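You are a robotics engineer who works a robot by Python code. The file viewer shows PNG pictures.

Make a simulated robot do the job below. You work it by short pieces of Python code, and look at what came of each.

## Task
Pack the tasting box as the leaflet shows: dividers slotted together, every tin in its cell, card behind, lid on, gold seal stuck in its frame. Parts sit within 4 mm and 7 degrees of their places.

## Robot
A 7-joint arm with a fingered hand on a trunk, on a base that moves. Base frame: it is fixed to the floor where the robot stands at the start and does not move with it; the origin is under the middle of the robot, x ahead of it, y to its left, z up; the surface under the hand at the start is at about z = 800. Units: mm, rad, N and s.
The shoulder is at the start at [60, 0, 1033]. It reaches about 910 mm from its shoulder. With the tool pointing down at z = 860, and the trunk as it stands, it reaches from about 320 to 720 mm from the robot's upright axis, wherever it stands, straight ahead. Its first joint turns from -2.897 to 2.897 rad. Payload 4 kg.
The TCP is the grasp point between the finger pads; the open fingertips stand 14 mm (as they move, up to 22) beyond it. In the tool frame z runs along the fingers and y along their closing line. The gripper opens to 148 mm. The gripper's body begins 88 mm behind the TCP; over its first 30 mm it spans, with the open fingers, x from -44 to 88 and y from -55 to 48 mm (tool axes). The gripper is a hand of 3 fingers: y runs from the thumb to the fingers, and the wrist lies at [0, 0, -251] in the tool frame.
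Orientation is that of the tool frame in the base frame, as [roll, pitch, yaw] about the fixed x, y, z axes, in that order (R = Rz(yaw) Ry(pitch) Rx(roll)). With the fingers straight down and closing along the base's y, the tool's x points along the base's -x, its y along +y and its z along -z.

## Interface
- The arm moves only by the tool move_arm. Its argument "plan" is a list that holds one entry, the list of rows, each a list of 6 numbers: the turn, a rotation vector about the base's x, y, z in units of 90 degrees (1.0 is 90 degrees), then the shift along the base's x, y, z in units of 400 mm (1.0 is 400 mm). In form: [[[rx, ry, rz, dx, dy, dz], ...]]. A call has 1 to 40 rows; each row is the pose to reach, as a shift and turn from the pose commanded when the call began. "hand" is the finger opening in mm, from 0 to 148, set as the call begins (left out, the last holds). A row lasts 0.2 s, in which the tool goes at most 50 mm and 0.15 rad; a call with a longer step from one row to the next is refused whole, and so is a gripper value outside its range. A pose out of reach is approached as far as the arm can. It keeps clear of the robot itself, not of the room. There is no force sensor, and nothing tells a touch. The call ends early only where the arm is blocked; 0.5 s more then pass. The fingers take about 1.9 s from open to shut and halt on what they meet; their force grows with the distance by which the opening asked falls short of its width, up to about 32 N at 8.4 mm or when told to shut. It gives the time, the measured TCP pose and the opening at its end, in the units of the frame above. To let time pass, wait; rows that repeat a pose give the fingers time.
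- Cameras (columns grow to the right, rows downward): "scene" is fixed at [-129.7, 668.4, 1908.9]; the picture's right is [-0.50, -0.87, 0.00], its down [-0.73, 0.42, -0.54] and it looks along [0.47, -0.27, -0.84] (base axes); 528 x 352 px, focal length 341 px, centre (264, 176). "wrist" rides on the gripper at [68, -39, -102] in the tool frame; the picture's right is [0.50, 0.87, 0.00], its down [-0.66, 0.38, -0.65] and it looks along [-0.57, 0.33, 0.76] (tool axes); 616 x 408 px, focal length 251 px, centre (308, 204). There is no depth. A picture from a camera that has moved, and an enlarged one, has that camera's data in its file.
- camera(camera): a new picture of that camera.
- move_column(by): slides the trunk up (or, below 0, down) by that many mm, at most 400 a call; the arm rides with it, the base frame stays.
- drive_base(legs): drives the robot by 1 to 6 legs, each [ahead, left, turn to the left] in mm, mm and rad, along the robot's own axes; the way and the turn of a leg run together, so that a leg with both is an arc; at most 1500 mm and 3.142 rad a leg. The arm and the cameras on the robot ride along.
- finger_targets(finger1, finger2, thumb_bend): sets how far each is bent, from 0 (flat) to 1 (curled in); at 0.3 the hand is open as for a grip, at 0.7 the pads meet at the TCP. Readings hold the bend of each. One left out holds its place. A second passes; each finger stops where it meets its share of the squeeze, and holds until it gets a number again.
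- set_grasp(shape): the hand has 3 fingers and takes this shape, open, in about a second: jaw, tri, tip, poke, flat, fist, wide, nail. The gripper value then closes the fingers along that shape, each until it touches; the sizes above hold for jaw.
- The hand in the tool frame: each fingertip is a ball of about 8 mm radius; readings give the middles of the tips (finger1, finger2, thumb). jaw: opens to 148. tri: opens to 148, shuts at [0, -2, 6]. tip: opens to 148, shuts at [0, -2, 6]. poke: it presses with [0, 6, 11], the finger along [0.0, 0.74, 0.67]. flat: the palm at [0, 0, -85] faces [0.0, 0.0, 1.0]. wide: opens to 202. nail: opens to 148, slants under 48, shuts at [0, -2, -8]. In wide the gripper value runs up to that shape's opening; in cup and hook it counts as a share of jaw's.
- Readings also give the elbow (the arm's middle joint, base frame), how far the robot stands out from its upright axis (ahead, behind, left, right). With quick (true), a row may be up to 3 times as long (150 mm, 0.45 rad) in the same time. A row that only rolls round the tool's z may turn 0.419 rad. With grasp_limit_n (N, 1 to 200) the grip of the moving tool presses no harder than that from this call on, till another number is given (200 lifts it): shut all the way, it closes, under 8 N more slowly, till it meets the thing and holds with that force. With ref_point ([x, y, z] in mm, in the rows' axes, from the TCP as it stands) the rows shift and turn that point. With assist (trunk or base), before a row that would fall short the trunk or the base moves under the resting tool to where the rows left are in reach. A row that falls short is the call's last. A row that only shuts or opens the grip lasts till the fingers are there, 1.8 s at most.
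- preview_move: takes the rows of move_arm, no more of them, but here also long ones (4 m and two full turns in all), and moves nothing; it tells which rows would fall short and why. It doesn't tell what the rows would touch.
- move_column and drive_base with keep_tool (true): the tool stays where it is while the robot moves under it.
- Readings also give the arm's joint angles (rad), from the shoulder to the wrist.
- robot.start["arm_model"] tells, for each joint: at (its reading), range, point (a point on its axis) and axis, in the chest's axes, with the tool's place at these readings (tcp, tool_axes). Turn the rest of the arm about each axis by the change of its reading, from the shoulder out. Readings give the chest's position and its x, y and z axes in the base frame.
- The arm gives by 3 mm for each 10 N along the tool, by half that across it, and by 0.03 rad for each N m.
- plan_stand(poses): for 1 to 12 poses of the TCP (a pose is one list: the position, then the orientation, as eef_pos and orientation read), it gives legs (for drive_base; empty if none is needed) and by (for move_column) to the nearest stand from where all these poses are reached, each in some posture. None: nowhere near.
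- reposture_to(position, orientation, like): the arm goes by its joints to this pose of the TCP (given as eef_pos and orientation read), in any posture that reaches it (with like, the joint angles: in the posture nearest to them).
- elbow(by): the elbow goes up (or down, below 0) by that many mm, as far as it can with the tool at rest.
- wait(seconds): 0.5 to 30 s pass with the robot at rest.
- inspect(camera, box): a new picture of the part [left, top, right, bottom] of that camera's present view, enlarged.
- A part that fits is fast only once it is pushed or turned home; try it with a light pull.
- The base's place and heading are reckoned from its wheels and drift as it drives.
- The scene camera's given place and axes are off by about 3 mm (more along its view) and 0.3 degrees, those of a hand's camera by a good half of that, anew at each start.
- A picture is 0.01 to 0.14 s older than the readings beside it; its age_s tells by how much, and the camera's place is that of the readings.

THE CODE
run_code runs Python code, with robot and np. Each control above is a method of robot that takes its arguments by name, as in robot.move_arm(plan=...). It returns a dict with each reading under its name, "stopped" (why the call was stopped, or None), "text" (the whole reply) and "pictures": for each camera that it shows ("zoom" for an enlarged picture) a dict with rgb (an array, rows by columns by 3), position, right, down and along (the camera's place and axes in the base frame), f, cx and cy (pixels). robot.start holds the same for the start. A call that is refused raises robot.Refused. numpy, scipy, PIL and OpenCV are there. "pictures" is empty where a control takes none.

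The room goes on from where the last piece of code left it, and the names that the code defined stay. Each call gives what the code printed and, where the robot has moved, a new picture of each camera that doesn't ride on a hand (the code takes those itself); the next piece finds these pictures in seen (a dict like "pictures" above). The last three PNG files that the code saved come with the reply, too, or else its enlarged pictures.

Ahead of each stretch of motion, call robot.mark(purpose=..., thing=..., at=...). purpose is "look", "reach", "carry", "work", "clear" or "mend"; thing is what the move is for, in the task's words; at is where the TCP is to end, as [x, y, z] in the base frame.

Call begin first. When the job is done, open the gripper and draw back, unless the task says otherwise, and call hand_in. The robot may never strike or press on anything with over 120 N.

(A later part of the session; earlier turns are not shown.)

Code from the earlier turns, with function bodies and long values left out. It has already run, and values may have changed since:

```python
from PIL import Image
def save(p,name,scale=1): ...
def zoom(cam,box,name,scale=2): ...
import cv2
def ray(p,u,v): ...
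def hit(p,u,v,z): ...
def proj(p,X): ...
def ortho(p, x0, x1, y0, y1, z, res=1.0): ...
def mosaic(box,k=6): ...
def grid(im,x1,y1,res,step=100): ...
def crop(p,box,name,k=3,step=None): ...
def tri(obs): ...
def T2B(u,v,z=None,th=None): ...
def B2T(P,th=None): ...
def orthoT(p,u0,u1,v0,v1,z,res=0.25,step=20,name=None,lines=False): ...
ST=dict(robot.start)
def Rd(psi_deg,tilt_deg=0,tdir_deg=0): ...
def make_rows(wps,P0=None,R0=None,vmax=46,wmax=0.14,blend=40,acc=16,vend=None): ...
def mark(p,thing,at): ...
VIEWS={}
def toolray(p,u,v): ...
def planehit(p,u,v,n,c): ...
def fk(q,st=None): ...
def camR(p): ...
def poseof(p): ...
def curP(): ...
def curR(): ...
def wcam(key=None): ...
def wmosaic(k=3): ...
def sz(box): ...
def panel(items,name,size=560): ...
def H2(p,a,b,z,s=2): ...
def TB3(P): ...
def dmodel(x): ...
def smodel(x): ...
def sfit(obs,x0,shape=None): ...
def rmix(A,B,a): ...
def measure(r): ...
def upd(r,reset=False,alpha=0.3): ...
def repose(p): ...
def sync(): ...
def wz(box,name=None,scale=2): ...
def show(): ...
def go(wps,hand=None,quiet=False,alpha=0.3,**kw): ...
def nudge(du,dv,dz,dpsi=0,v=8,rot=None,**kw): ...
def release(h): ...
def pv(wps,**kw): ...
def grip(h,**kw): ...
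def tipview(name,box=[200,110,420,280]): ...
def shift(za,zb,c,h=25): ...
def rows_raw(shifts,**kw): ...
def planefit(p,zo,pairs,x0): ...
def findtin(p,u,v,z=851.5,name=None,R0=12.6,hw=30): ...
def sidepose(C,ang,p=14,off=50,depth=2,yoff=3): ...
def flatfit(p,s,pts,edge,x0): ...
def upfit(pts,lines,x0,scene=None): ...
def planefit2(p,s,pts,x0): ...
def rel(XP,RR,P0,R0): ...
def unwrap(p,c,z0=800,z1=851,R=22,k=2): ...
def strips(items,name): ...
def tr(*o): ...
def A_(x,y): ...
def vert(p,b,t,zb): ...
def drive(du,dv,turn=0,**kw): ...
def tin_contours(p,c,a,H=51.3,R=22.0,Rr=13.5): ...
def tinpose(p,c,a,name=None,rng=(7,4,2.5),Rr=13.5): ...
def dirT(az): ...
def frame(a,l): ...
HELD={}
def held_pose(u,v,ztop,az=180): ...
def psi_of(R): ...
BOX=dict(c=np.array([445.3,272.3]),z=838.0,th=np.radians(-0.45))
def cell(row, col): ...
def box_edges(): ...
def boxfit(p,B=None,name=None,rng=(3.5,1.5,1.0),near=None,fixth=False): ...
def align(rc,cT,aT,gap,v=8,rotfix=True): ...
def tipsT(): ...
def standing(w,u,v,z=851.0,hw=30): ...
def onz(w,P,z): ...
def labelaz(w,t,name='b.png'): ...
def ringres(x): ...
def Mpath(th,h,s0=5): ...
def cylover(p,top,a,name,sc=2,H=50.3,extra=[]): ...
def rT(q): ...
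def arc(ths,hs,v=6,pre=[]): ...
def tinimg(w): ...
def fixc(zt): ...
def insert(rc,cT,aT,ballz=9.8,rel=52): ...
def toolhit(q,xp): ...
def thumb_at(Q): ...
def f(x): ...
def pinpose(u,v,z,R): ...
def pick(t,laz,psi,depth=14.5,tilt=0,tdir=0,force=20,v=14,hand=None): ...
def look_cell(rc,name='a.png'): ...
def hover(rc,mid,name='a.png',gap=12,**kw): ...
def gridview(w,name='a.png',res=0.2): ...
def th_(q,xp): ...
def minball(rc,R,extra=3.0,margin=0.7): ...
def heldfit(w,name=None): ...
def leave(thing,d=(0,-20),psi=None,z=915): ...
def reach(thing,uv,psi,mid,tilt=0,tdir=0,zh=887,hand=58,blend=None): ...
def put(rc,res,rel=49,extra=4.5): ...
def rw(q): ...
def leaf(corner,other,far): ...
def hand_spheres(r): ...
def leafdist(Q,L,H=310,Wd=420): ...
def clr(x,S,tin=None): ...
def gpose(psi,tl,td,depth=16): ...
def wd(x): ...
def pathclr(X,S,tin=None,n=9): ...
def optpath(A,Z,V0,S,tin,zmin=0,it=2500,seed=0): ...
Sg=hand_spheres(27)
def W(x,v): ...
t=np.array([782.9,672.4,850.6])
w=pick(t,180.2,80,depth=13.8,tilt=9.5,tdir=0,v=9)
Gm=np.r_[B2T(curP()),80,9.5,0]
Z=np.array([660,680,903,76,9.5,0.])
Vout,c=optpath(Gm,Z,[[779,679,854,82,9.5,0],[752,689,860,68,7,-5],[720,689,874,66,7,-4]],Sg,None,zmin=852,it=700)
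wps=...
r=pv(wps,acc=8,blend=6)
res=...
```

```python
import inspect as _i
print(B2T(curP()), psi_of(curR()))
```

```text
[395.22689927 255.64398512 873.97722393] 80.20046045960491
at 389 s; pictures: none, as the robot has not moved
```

```python
print({k:v for k,v in ST.items() if k not in('text','pictures')})
print(robot.start['arm_model'])
print(cell(2,1),cell(2,0),BOX)
```

```text
{'stopped': None, 'time': 388.5, 'eef_pos': [291.6, 370.1, 874.1], 'orientation': [3.125, 0.125, -2.985], 'opening': 46.6, 'shape': 'jaw', 'bend': [0.58, 0.58, 0.57], 'fingertips': [[25.3, 14.8, 5.2], [-26.4, 14.7, 6.7], [0.0, -30.5, 6.6]], 'joint angles': [1.375, 0.653, 1.084, 1.988, -0.682, 0.827, -1.679], 'elbow': [-18.3, 363.4, 1292.0], 'trunk travel left (down, up)': [-468.0, 122.0], 'robot x, y, heading': [-154.1, 572.4, -0.012], 'stands out': [499.0, 323.0, 340.0, 286.0], 'chest position': [-152.1, 572.6, 1032.3], 'chest axes': [[1.0, -0.0046, 0.0], [0.0046, 1.0, 0.0], [0.0, 0.0, 1.0]], 'arm_model': {'at': [-0.04747, -0.20525, -0.32899, 1.84115, -0.06615, 1.49505, -1.8408], 'range': [[-2.86234, 2.86234], [-1.46608, 2.05949], [-2.56563, 2.56563], [0.03491, 2.56563], [-2.86234, 2.86234], [-2.00713, 2.00713], [-3.00197, 3.00197]], 'point': [[60.0, 0.0, -161.7], [60.0, 0.0, 0.2], [39.5, -1.0, 99.1], [25.9, -13.5, 336.8], [127.3, -44.1, 365.3], [338.7, -102.6, 348.6], [338.7, -102.6, 278.6]], 'axis': [[0.0, 0.0, -1.0], [-0.0475, 0.9989, 0.0], [-0.2035, -0.0097, 0.979], [0.2709, 0.9603, 0.0659], [0.961, -0.2659, -0.0757], [0.2667, 0.9638, 0.0], [0.0, 0.0, -1.0]], 'slides': [False, False, False, False, False, False, False], 'tcp': [338.7, -102.5, 97.9], 'tool_axes': [[-1.0, -0.0001, 0.0], [-0.0001, 1.0, 0.0], [0.0, 0.0, -1.0]]}, "joints allow a turn about the tool's z of": [6.109, -1.745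], 'taken': '', '3.40 times; it has an f, cx and cy of its own': '', '1.70 times; it has an f, cx and cy of its own': ''}
{'at': [-0.04747, -0.20525, -0.32899, 1.84115, -0.06615, 1.49505, -1.8408], 'range': [[-2.86234, 2.86234], [-1.46608, 2.05949], [-2.56563, 2.56563], [0.03491, 2.56563], [-2.86234, 2.86234], [-2.00713, 2.00713], [-3.00197, 3.00197]], 'point': [[60.0, 0.0, -161.7], [60.0, 0.0, 0.2], [39.5, -1.0, 99.1], [25.9, -13.5, 336.8], [127.3, -44.1, 365.3], [338.7, -102.6, 348.6], [338.7, -102.6, 278.6]], 'axis': [[0.0, 0.0, -1.0], [-0.0475, 0.9989, 0.0], [-0.2035, -0.0097, 0.979], [0.2709, 0.9603, 0.0659], [0.961, -0.2659, -0.0757], [0.2667, 0.9638, 0.0], [0.0, 0.0, -1.0]], 'slides': [False, False, False, False, False, False, False], 'tcp': [338.7, -102.5, 97.9], 'tool_axes': [[-1.0, -0.0001, 0.0], [-0.0001, 1.0, 0.0], [0.0, 0.0, -1.0]]}
[394.8487294  305.29997967] [395.12233072 355.94924069] {'c': array([445.36118976, 279.70174784]), 'z': 837.6, 'th': np.float64(-0.005401829200587385)}
at 389 s; pictures: none, as the robot has not moved
```

```python
s=robot.camera(camera='scene')['pictures']['scene']
save(s,'a.png',2)
print(proj(s,np.array([T2B(567,640,850),T2B(573,454,850),T2B(445,279,840),T2B(430,530,855)])))
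```

```text
[[158.39598748 266.97337821]
 [200.47997777 224.93926951]
 [263.19154223 213.62468412]
 [213.76312798 268.85326488]]
at 389 s; pictures: a.png
```

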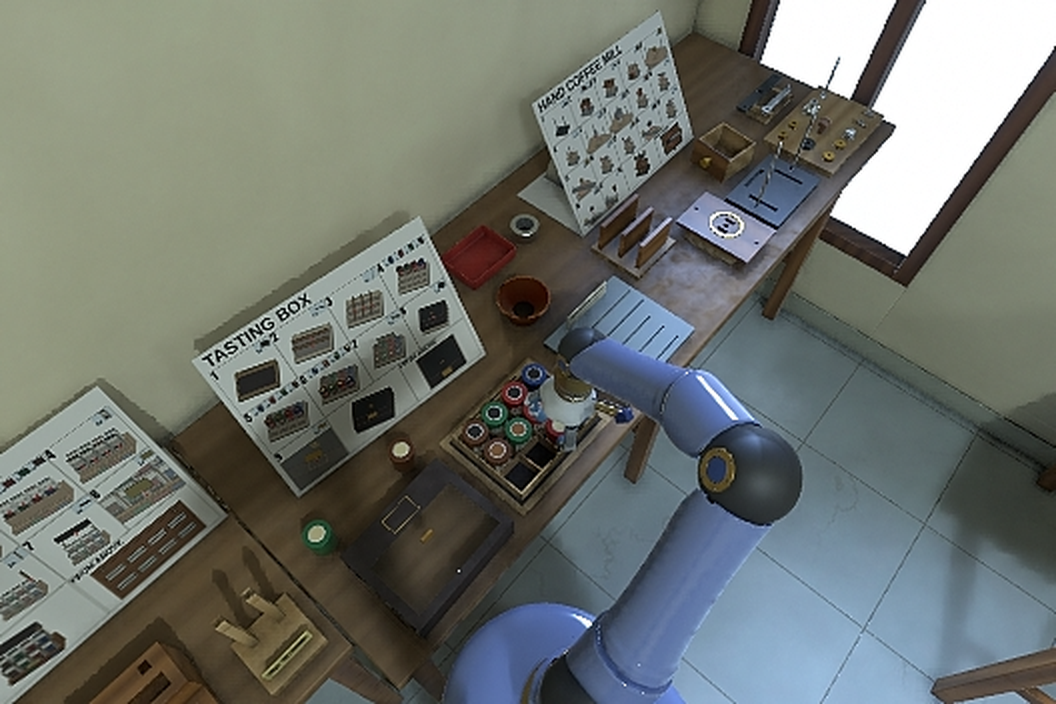

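```python
leave('light red tin',d=(8,22),z=915)
w,t=reach('light green tin',(567.5,644.5),78,[(T2B(555,620,918),Rd(78),44)])
print(t)
```

```text
16 rows; every row is in reach
fingertips at the last pose, as now bent (base frame): [[298.0, 807.0, 836.0], [354.0, 814.0, 835.0], [332.0, 763.0, 835.0]]
t 392.8 T [567.7 643.9 888.2] err [ 0.2 -0.8  1.6] psi 78.21 zaxisT [ 0.0018 -0.0004 -1.    ] open 59.0 q [0.185, 0.721, 0.96, 1.721, -0.668, 1.061, -0.698] stop None
elbow [ 320.  474. 1270.]
tin at [564.42 646.45 852.12] score 0.97
label edges: rise -97.75 4 -> centre -36.75 | fall 138.25 -4 -> centre 77.25
[565.04270144 646.68857288 850.91604365]
at 393 s; pictures: scene, a.png, b.png
```

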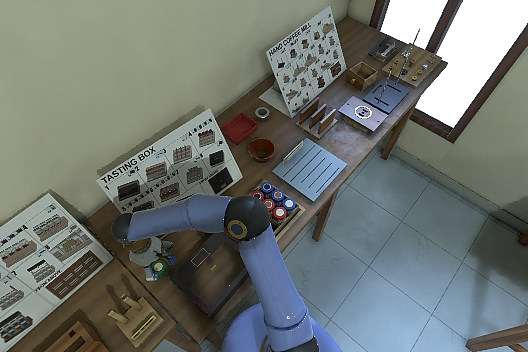

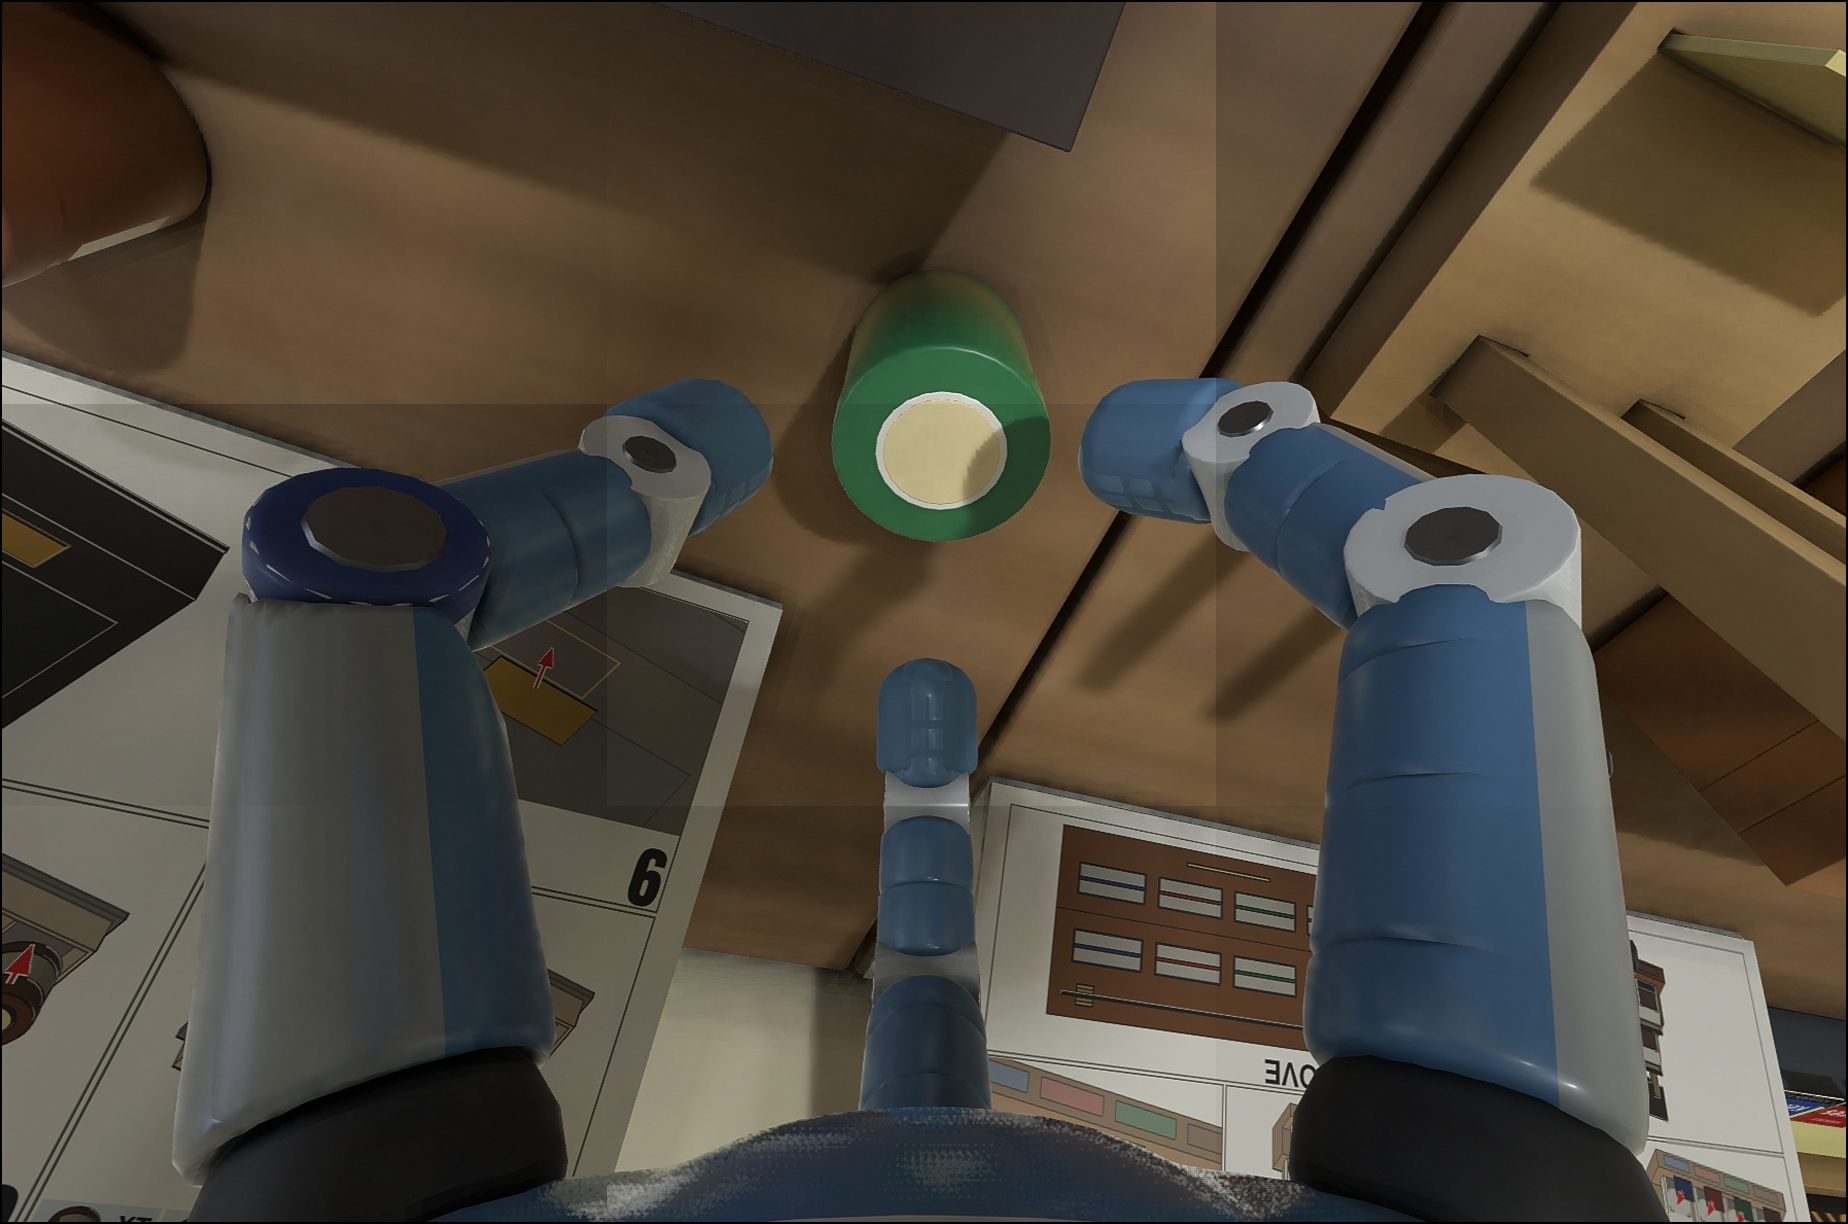

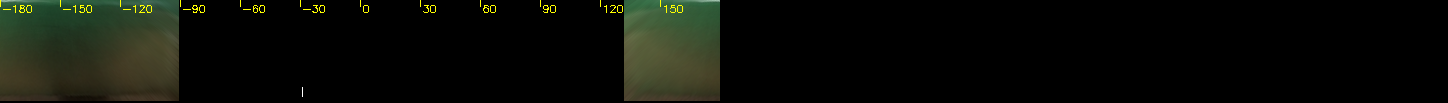

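```python
VIEWS['lg1']=w
for k,p in VIEWS.items():
    try:
        c=B2T(np.array(p['position']))
        out=[]
        for q in ((565,646.5,825),(573,459,825)):
            P=T2B(*q); d=P-np.array(p['position']); z=d@np.array(p['along']); U=proj(p,P[None])[0]; H,W=np.asarray(p['rgb']).shape[:2]
            vis=z>0 and 0<U[0]<W and 0<U[1]<H
            out.append((vis,round(np.degrees(np.arctan2(c[1]-q[1],c[0]-q[0]))),round(np.linalg.norm(d))))
        print(k,c.round(),out)
    except Exception as e: print(k,e)
```

```text
w1 [ 426.   98. 1018.] [(np.False_, -104, 598), (np.False_, -112, 435)]
w2 [428.  92. 937.] [(np.False_, -104, 582), (np.False_, -112, 410)]
w3 [428.  92. 937.] [(np.False_, -104, 582), (np.False_, -112, 410)]
w4 [428.  93. 985.] [(np.False_, -104, 593), (np.False_, -112, 425)]
w5 [435. 362. 972.] [(np.False_, -115, 346), (np.False_, -145, 224)]
w6 [435. 364. 938.] [(np.False_, -115, 331), (np.False_, -145, 202)]
w7 [462.  95. 960.] [(np.False_, -101, 577), (np.False_, -107, 403)]
w9 [387. 363. 974.] [(np.False_, -122, 366), (np.False_, -153, 257)]
w10 [386. 364. 937.] [(np.False_, -122, 353), (np.False_, -153, 238)]
w11 [323.  71. 959.] [(np.False_, -113, 638), (np.False_, -123, 480)]
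w12 [382. 290. 974.] [(np.True_, -117, 428), (np.True_, -139, 296)]
w13 [378. 285. 942.] [(np.True_, -117, 423), (np.True_, -138, 286)]
w14 [379. 237. 974.] [(np.True_, -114, 474), (np.True_, -131, 331)]
w15 [395.  72. 960.] [(np.False_, -107, 614), (np.False_, -115, 447)]
w16 [376. 237. 971.] [(np.True_, -115, 474), (np.True_, -132, 331)]
w17 [413. -67. 957.] [(np.True_, -102, 742), (np.True_, -107, 566)]
w18 [ 336. -157.  964.] [(np.False_, -106, 847), (np.False_, -111, 674)]
w19 [369. -10. 915.] [(np.False_, -107, 691), (np.False_, -114, 520)]
w20 [413. -19. 988.] [(np.True_, -103, 702), (np.True_, -108, 530)]
w21 [422. 242. 974.] [(np.True_, -110, 454), (np.True_, -125, 303)]
w22 [365. 106. 975.] [(np.False_, -110, 596), (np.False_, -121, 436)]
w23 [ 432. -115.  960.] [(np.False_, -100, 785), (np.False_, -104, 606)]
db1 [ 616.   38. 1040.] [(np.False_, -85, 647), (np.False_, -84, 475)]
db2 [776.   3. 973.] [(np.False_, -72, 693), (np.False_, -66, 521)]
seal1 [776.   3. 973.] [(np.False_, -72, 693), (np.False_, -66, 521)]
db3 [777.   3. 930.] [(np.False_, -72, 686), (np.False_, -66, 510)]
db4 [ 709.    9. 1014.] [(np.False_, -77, 680), (np.False_, -73, 506)]
db5 [559. 125. 982.] [(np.True_, -91, 544), (np.True_, -92, 369)]
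dr1 [ 543. -505.  989.] [(np.False_, -91, 1163), (np.True_, -92, 978)]
dr2 [ 485. -140. 1052.] [(np.False_, -96, 822), (np.False_, -98, 646)]
dr3 [ 485. -140. 1052.] [(np.False_, -96, 822), (np.False_, -98, 646)]
dr4 [ 509. -441.  969.] [(np.True_, -93, 1098), (np.True_, -94, 913)]
dbr1 [ 521. -343.  988.] [(np.False_, -93, 1004), (np.False_, -94, 820)]
dbr2 [ 524. -348.  944.] [(np.False_, -92, 1002), (np.False_, -93, 817)]
dr5 [ 621. -305.  986.] [(np.False_, -87, 966), (np.False_, -86, 782)]
dr6 [ 648. -380.  931.] [(np.False_, -85, 1035), (np.False_, -85, 849)]
last [311. 226. 993.] [(np.True_, -121, 520), (np.True_, -138, 389)]
dg1 [ 611. -628.  992.] [(np.False_, -88, 1287), (np.False_, -88, 1101)]
seal2 [ 611. -628.  992.] [(np.False_, -88, 1287), (np.False_, -88, 1101)]
dg2 [ 611. -627.  948.] [(np.False_, -88, 1280), (np.False_, -88, 1094)]
dg3 [ 611. -627.  977.] [(np.False_, -88, 1283), (np.False_, -88, 1097)]
dg4 [ 587. -627. 1048.] [(np.False_, -89, 1293), (np.False_, -89, 1108)]
seal3 [ 587. -627. 1048.] [(np.False_, -89, 1293), (np.False_, -89, 1108)]
mb1 [ 511. -609.  978.] [(np.False_, -92, 1266), (np.False_, -93, 1081)]
lr1 [563. 677. 996.] [(np.False_, 93, 174), (np.False_, 93, 277)]
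lg1 [493. 619. 990.] [(np.True_, -159, 182), (np.False_, 117, 244)]
at 393 s; pictures: none, as the robot has not moved
```

```python
ims=[]
for k in ('db5','w20','w21','w17','dr4'):
    p=VIEWS[k]; rgb=np.asarray(p['rgb']).astype(np.uint8)
    for q in ((565,644,825),(573,457,825)):
        U=proj(p,T2B(*q)[None])[0]; x,y=U.astype(int); h=90
        pad=cv2.copyMakeBorder(rgb,h,h,h,h,cv2.BORDER_CONSTANT)
        ims.append(cv2.resize(pad[y:y+2*h,x:x+2*h],(360,360),interpolation=cv2.INTER_CUBIC))
o=np.vstack([np.hstack(ims[0::2]),np.hstack(ims[1::2])]); Image.fromarray(np.clip(o.astype(float)*1.6,0,255).astype(np.uint8)).save('a.png')
```

```text
at 393 s; pictures: a.png
```

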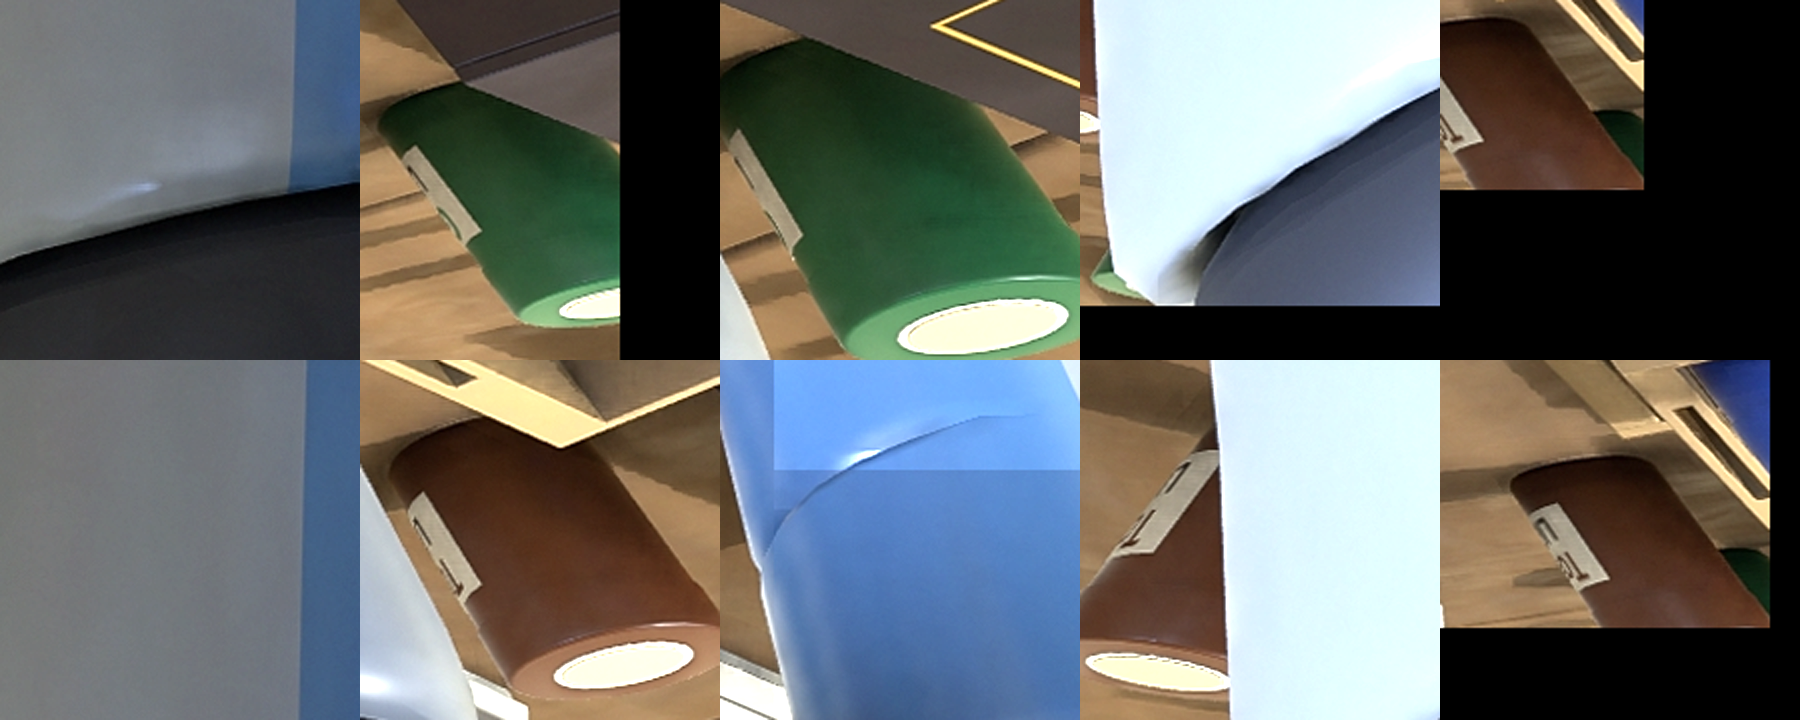

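```python
L=[]
for k,q in (('w21',(566,643)),('w20',(566,643)),('w20',(573,456)),('dr4',(573,456))):
    p=VIEWS[k]
    try:
        tt=standing(p,*q,851); labelaz(p,tt); L.append((k,unwrap(p,tt[:2],z0=tt[2]-50.3,z1=tt[2])))
    except Exception as e: print(k,e)
strips(L,'b.png')
```

```text
tin at [564.44 635.73 854.78] score 0.94
label edges: rise -57.25 55 -> centre 3.75 | fall -35.25 -12 -> centre -96.25
tin at [553.56 588.6  864.99] score 0.43
label edges: rise -57.25 58 -> centre 3.75 | fall -132.25 -30 -> centre -193.25
tin at [569.73 447.21 855.96] score 0.93
label edges: rise -64.25 71 -> centre -3.25 | fall 178.25 -18 -> centre 117.25
tin at [564.61 520.73 840.8 ] score 0.25
label edges: rise -128.75 6 -> centre -67.75 | fall -125.25 -24 -> centre -186.25
at 393 s; pictures: b.png
```

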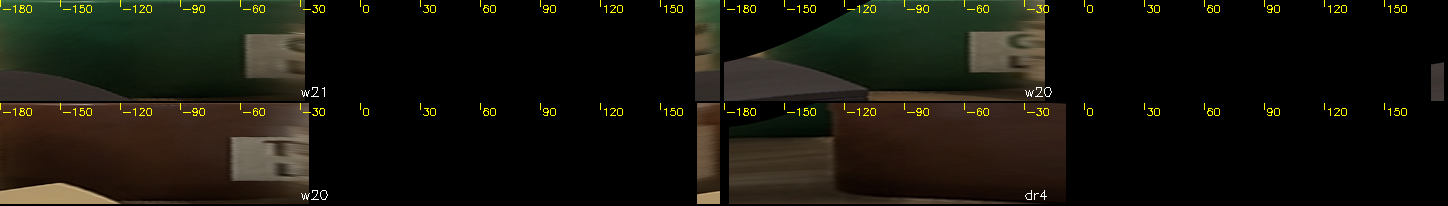

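```python
w=pick(t,3.5,78.4,depth=14.5)
P,R=held_pose(*cell(2,1),BOX['z']+50+21); print(B2T(P),psi_of(R))
```

```text
t 394.0 T [565.  647.1 841.1] err [-0.8  0.4 -0.4] psi 78.29 zaxisT [ 0.0028  0.0001 -1.    ] open 59.0 q [0.14, 0.78, 0.89, 1.768, -0.731, 0.958, -0.646] stop None
opening 42.3 tips [[24.1, 13.7, 5.2], [-22.8, 13.3, 4.6], [0.2, -27.0, 5.1]] stop None
tin at [562.38 646.75 853.9 ] score 0.97
raw [  2.1  -0.7 -12.8] {'c': array([-0.128,  0.586, -9.758]), 'a': array([-0.004,  0.002, -1.   ]), 'l': array([-0.965,  0.263,  0.004])}
[395.08892958 305.82576905 898.84065336] -105.25394160824133
at 396 s; pictures: scene, 1536_zoom.png
```

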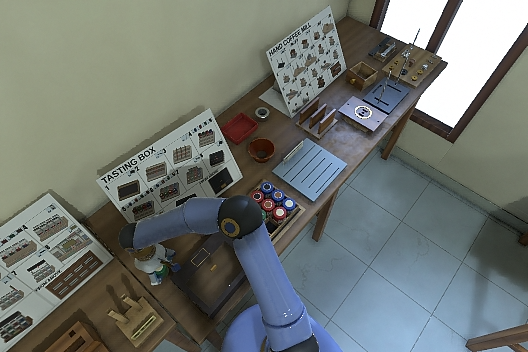

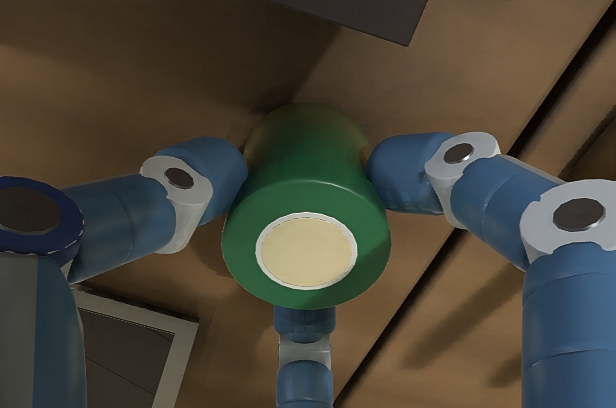

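```python
mark('carry','light green tin',T2B(*cell(2,1),866))
go([(T2B(563,643,872),None,12)],acc=6,vend=8)
if ST['opening']>39:
    res=hover((2,1),[(T2B(552,622,914),Rd(70),20),(T2B(480,490,918),Rd(-20),28),(T2B(398,325,914),Rd(-102),26)],blend=[25,80,14],gap=21)
```

```text
t 396.8 T [562.7 642.  871.8] err [-0.4 -1.3 -0.3] psi 78.16 zaxisT [ 0.0044 -0.0005 -1.    ] open 42.3 q [0.19, 0.74, 0.953, 1.759, -0.702, 1.019, -0.672] stop None
hover [395.1 305.8 898.8] -105.3
29 rows; every row is in reach
fingertips at the last pose, as now bent (base frame): [[300.0, 406.0, 894.0], [253.0, 404.0, 894.0], [274.0, 446.0, 894.0]]
t 403.1 T [395.9 304.9 899.4] err [ 1.  -1.2  0.8] psi -104.97 zaxisT [-0.0012 -0.0045 -1.    ] open 42.8 q [0.656, 0.314, 0.305, 2.018, -0.131, 0.826, 1.222] stop None
box [452.09 285.81 847.5 ] deg -0.08 n 33 (u,v edges 27 6 ) res 0.18
cell [401.5 311.2]
tin at [397.95 304.63 911.96] score 0.97
tin top [397.8 304.6 911.7] axis [0.001 0.008 1.   ] bottom [397.7 304.2 861.7] res 0.31
in hand [  1.9  -0.1 -12.3] [-0.001 -0.003 -1.   ]
at 403 s; pictures: scene, a.png
```

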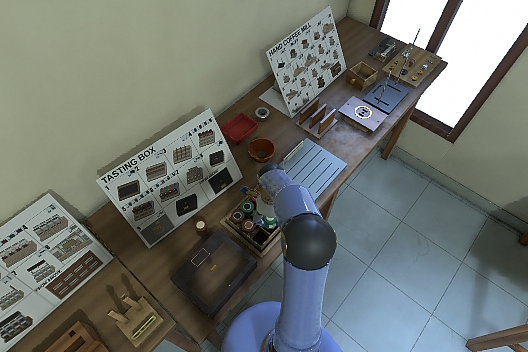

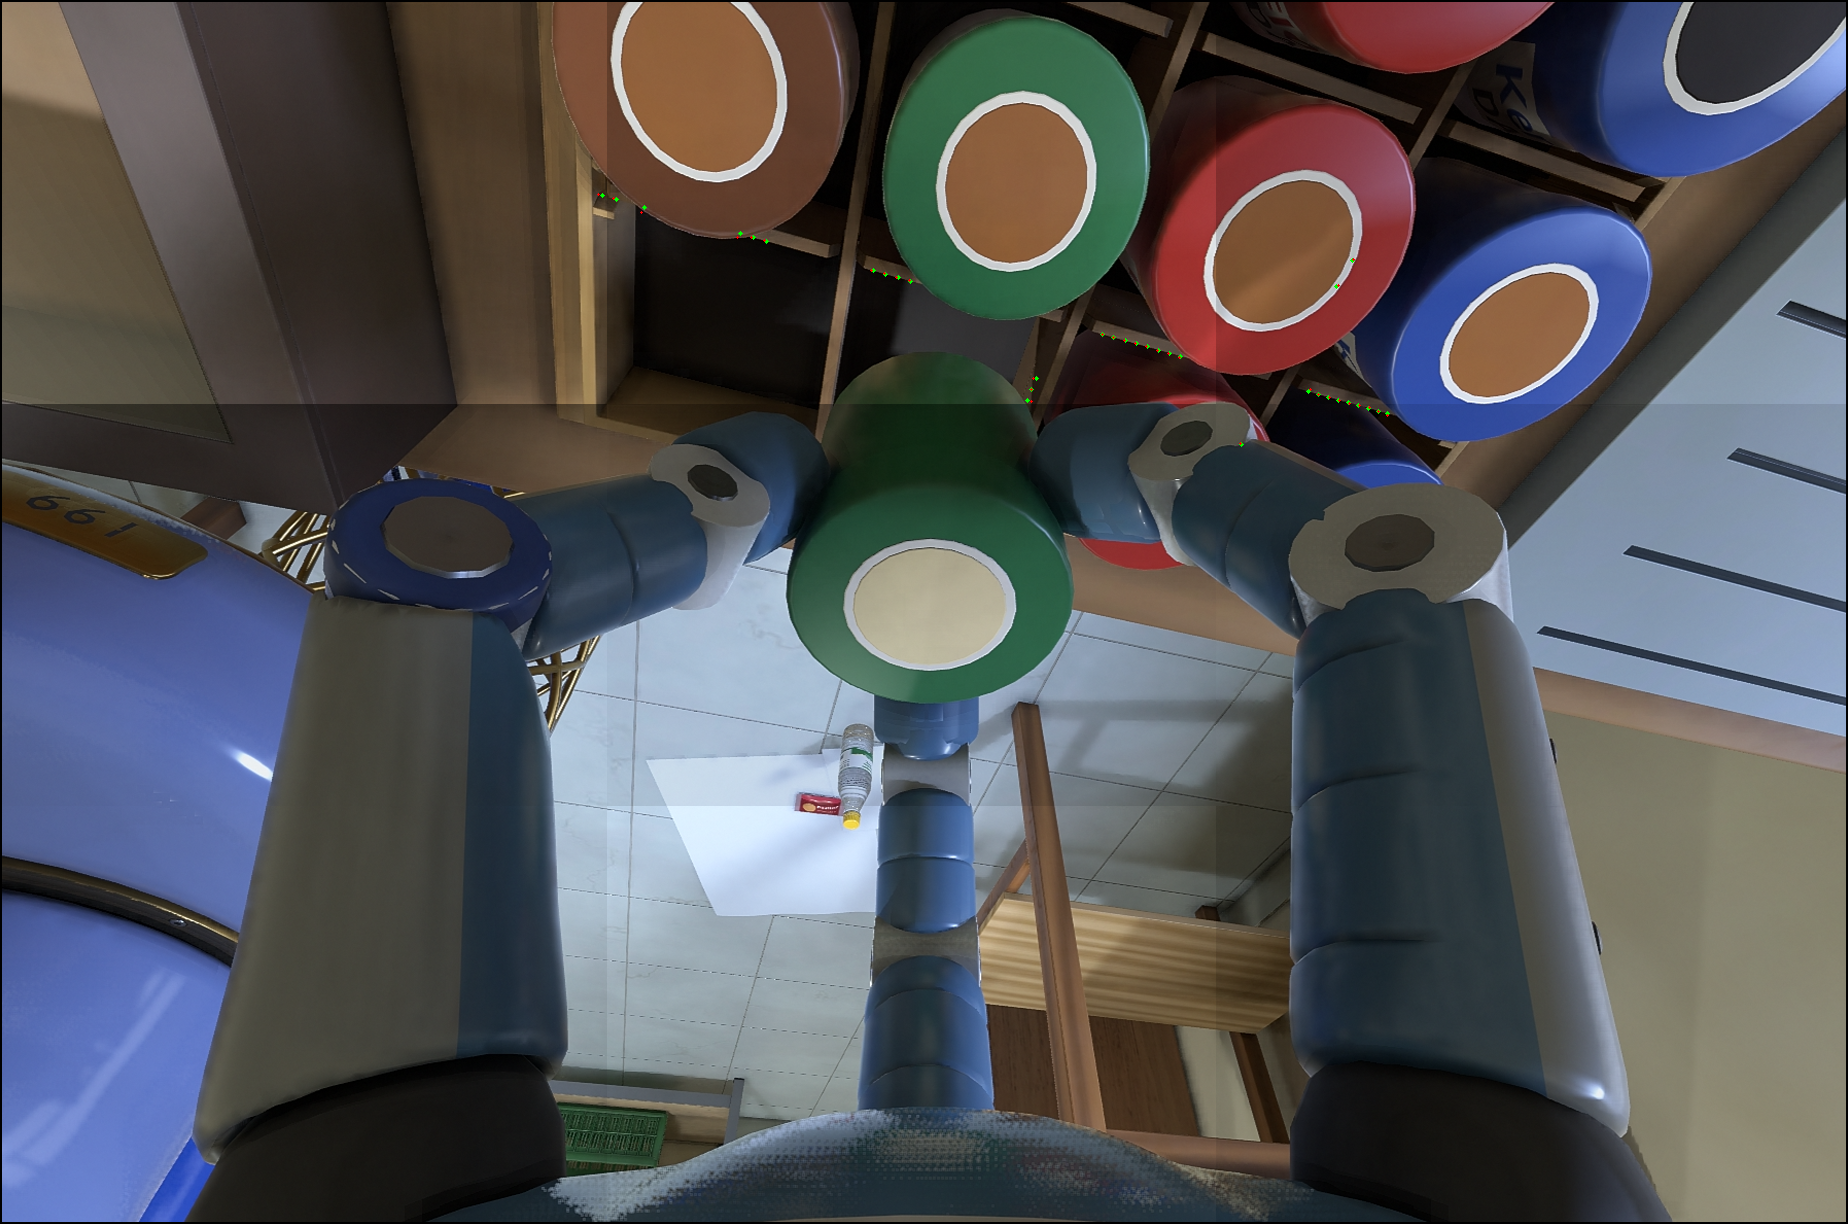

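```python
w=VIEWS['last']
for rc in ((1,0),(1,1),(1,2),(1,3),(0,3),(0,2)):
    BOX.update(c=np.array([445.4,279.7]),z=837.6,th=-0.005)
    q=standing(w,*cell(*rc),859); print(rc,(q[:2]-cell(*rc)).round(1))
orthoT(w,350,500,170,400,839.5,6,10,'a.png')
```

```text
tin at [448.74 355.21 857.69] score 0.79
(1, 0) [ 3.  -0.5]
tin at [447.99 302.58 857.96] score 0.98
(1, 1) [ 2.5 -2.4]
tin at [449.93 253.   858.15] score 0.97
(1, 2) [ 4.7 -1.4]
tin at [448.52 201.14 858.36] score 0.98
(1, 3) [ 3.5 -2.6]
tin at [499.56 201.21 857.45] score 0.48
(0, 3) [ 3.9 -2.3]
tin at [458.52 281.1  913.43] score 0.38
(0, 2) [-37.4  27. ]
at 403 s; pictures: a.png
```

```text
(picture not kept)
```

```python
BOX.update(c=np.array([448.7,278.0]),z=837.8,th=-0.005)
B=boxfit(w,name='b.png',near=cell(2,1),rng=(2,1.2,1.0),fixth=True)
gridview(w)
```

```text
box [448.52 277.7  835.66] deg -0.04 n 35 (u,v edges 28 7 ) res 0.11
at 403 s; pictures: b.png, a.png
```

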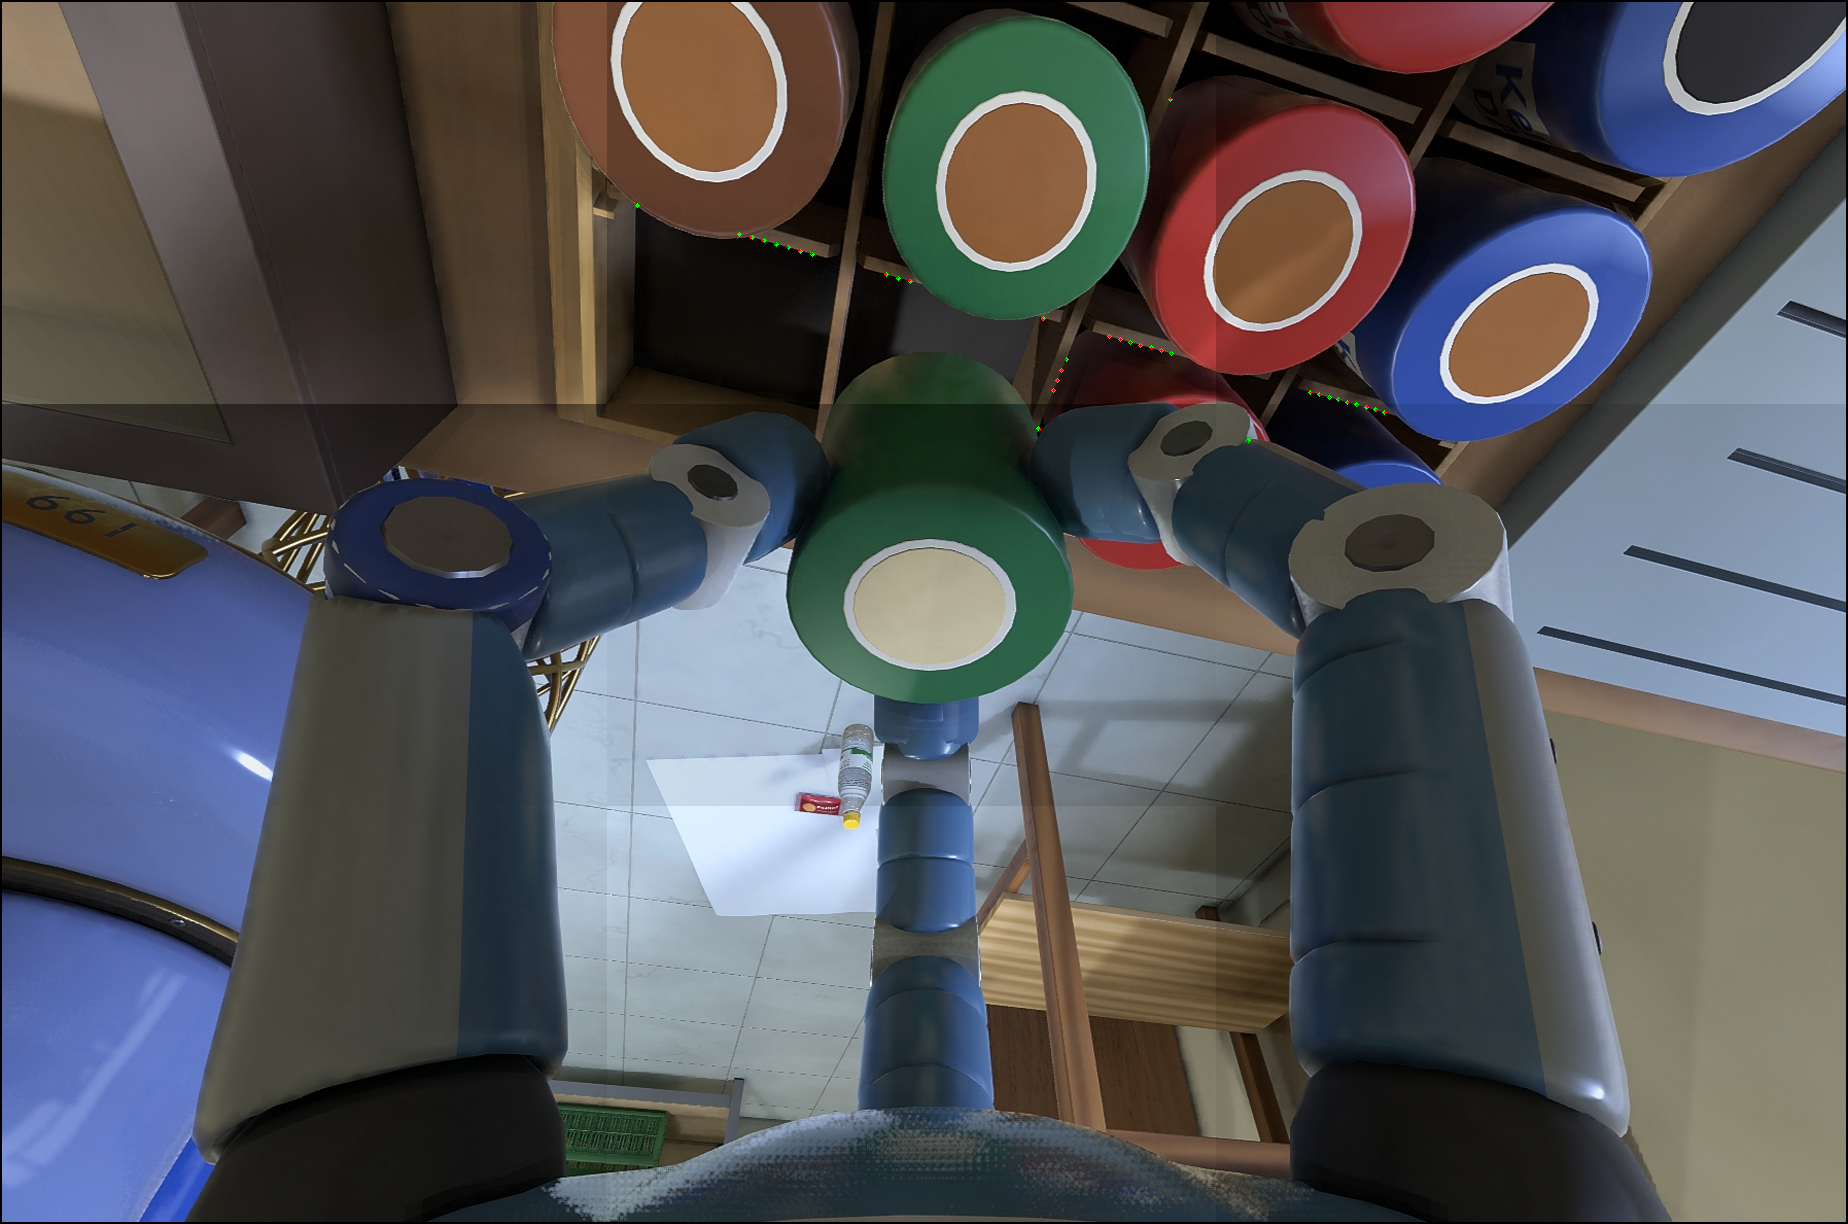

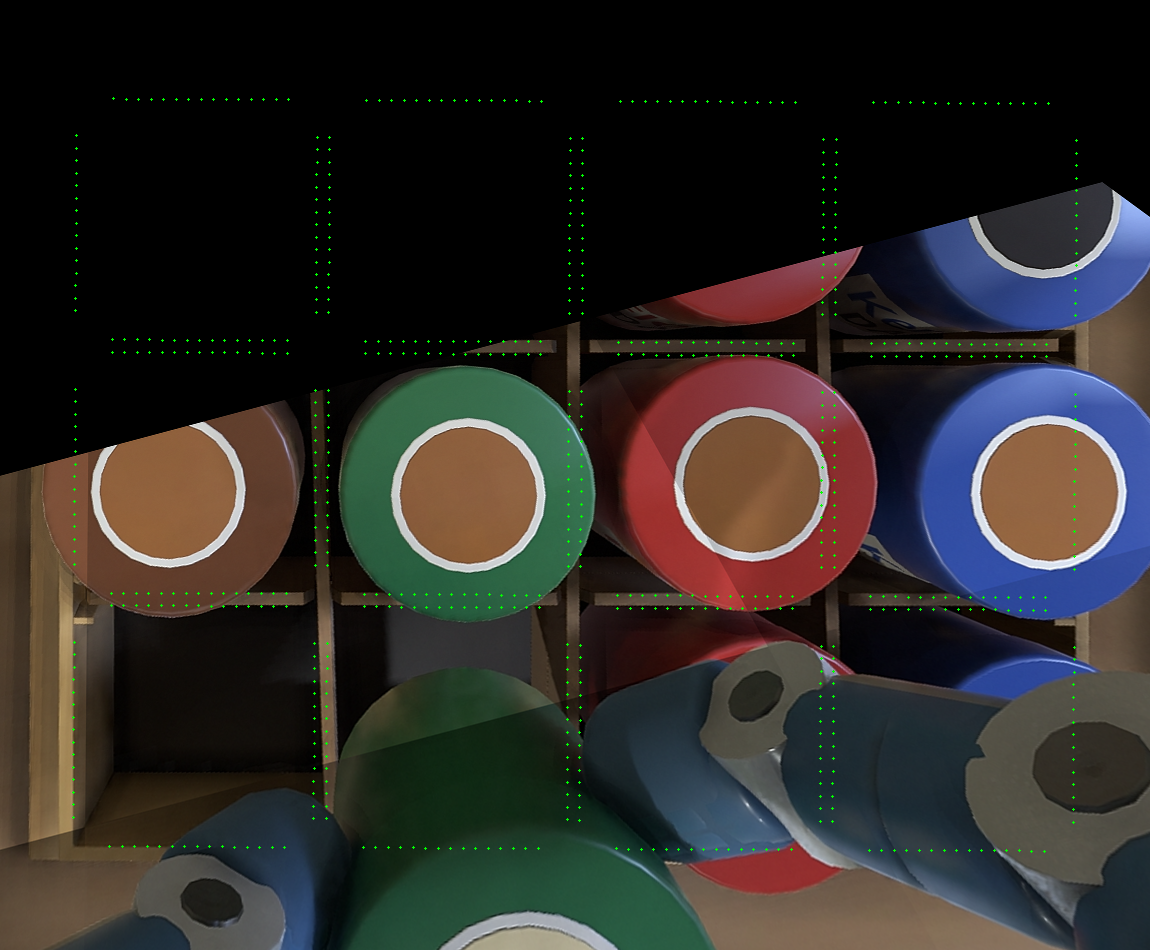

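```python
BOX.update(c=np.array([448.9,277.3]),z=837.8,th=-0.005)
put((2,1),res)
```

```text
tips over rim 9.8
descend 27.5 bottom above floor 7.5
t 404.8 T [396.2 303.1 852.1] err [ 0.3 -0.9 -0.6] psi -104.93 zaxisT [-0.0041 -0.0033 -1.    ] open 42.8 q [0.623, 0.412, 0.271, 2.053, -0.173, 0.696, 1.257] stop None
tin at [397.74 303.54 858.92] score 0.97
seated [-0.6  0.7]
at 406 s; pictures: scene, c.png
```

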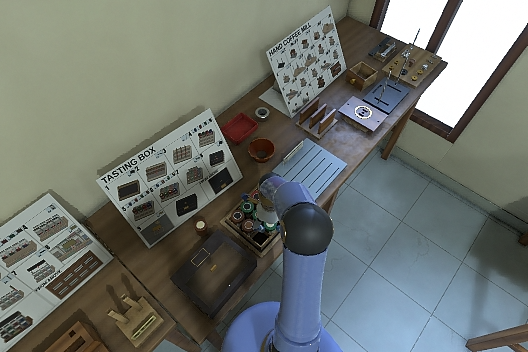

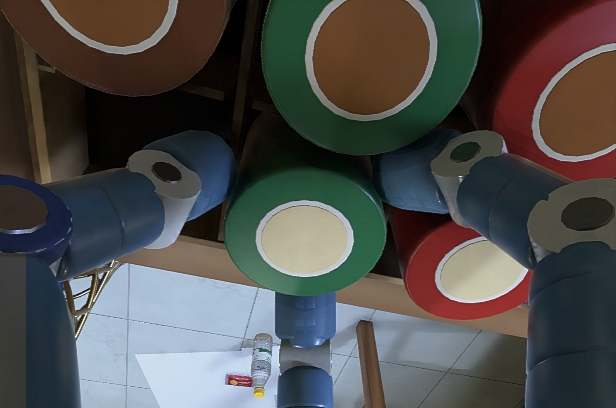

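```python
leave('light green tin',d=(12,14),psi=-101,z=905)
w,t=reach('light brown tin',(572,459.5),-49,[(T2B(552,440,912),Rd(-54),40)])
print(t)
```

```text
13 rows; every row is in reach
fingertips at the last pose, as now bent (base frame): [[420.0, 638.0, 835.0], [392.0, 590.0, 835.0], [364.0, 638.0, 835.0]]
t 409.6 T [573.  459.9 885.7] err [ 1.3  0.5 -1.7] psi -49.13 zaxisT [ 0.0016  0.0009 -1.    ] open 57.8 q [0.279, 0.602, 0.529, 1.674, -0.351, 0.962, 0.901] stop None
elbow [ 288.  460. 1294.]
tin at [573.28 460.67 852.83] score 0.97
label edges: rise 19.75 15 -> centre 80.75 | fall 55.25 -57 -> centre -5.75
[573.05367156 460.01964181 851.63390687]
at 410 s; pictures: scene, a.png, b.png
```

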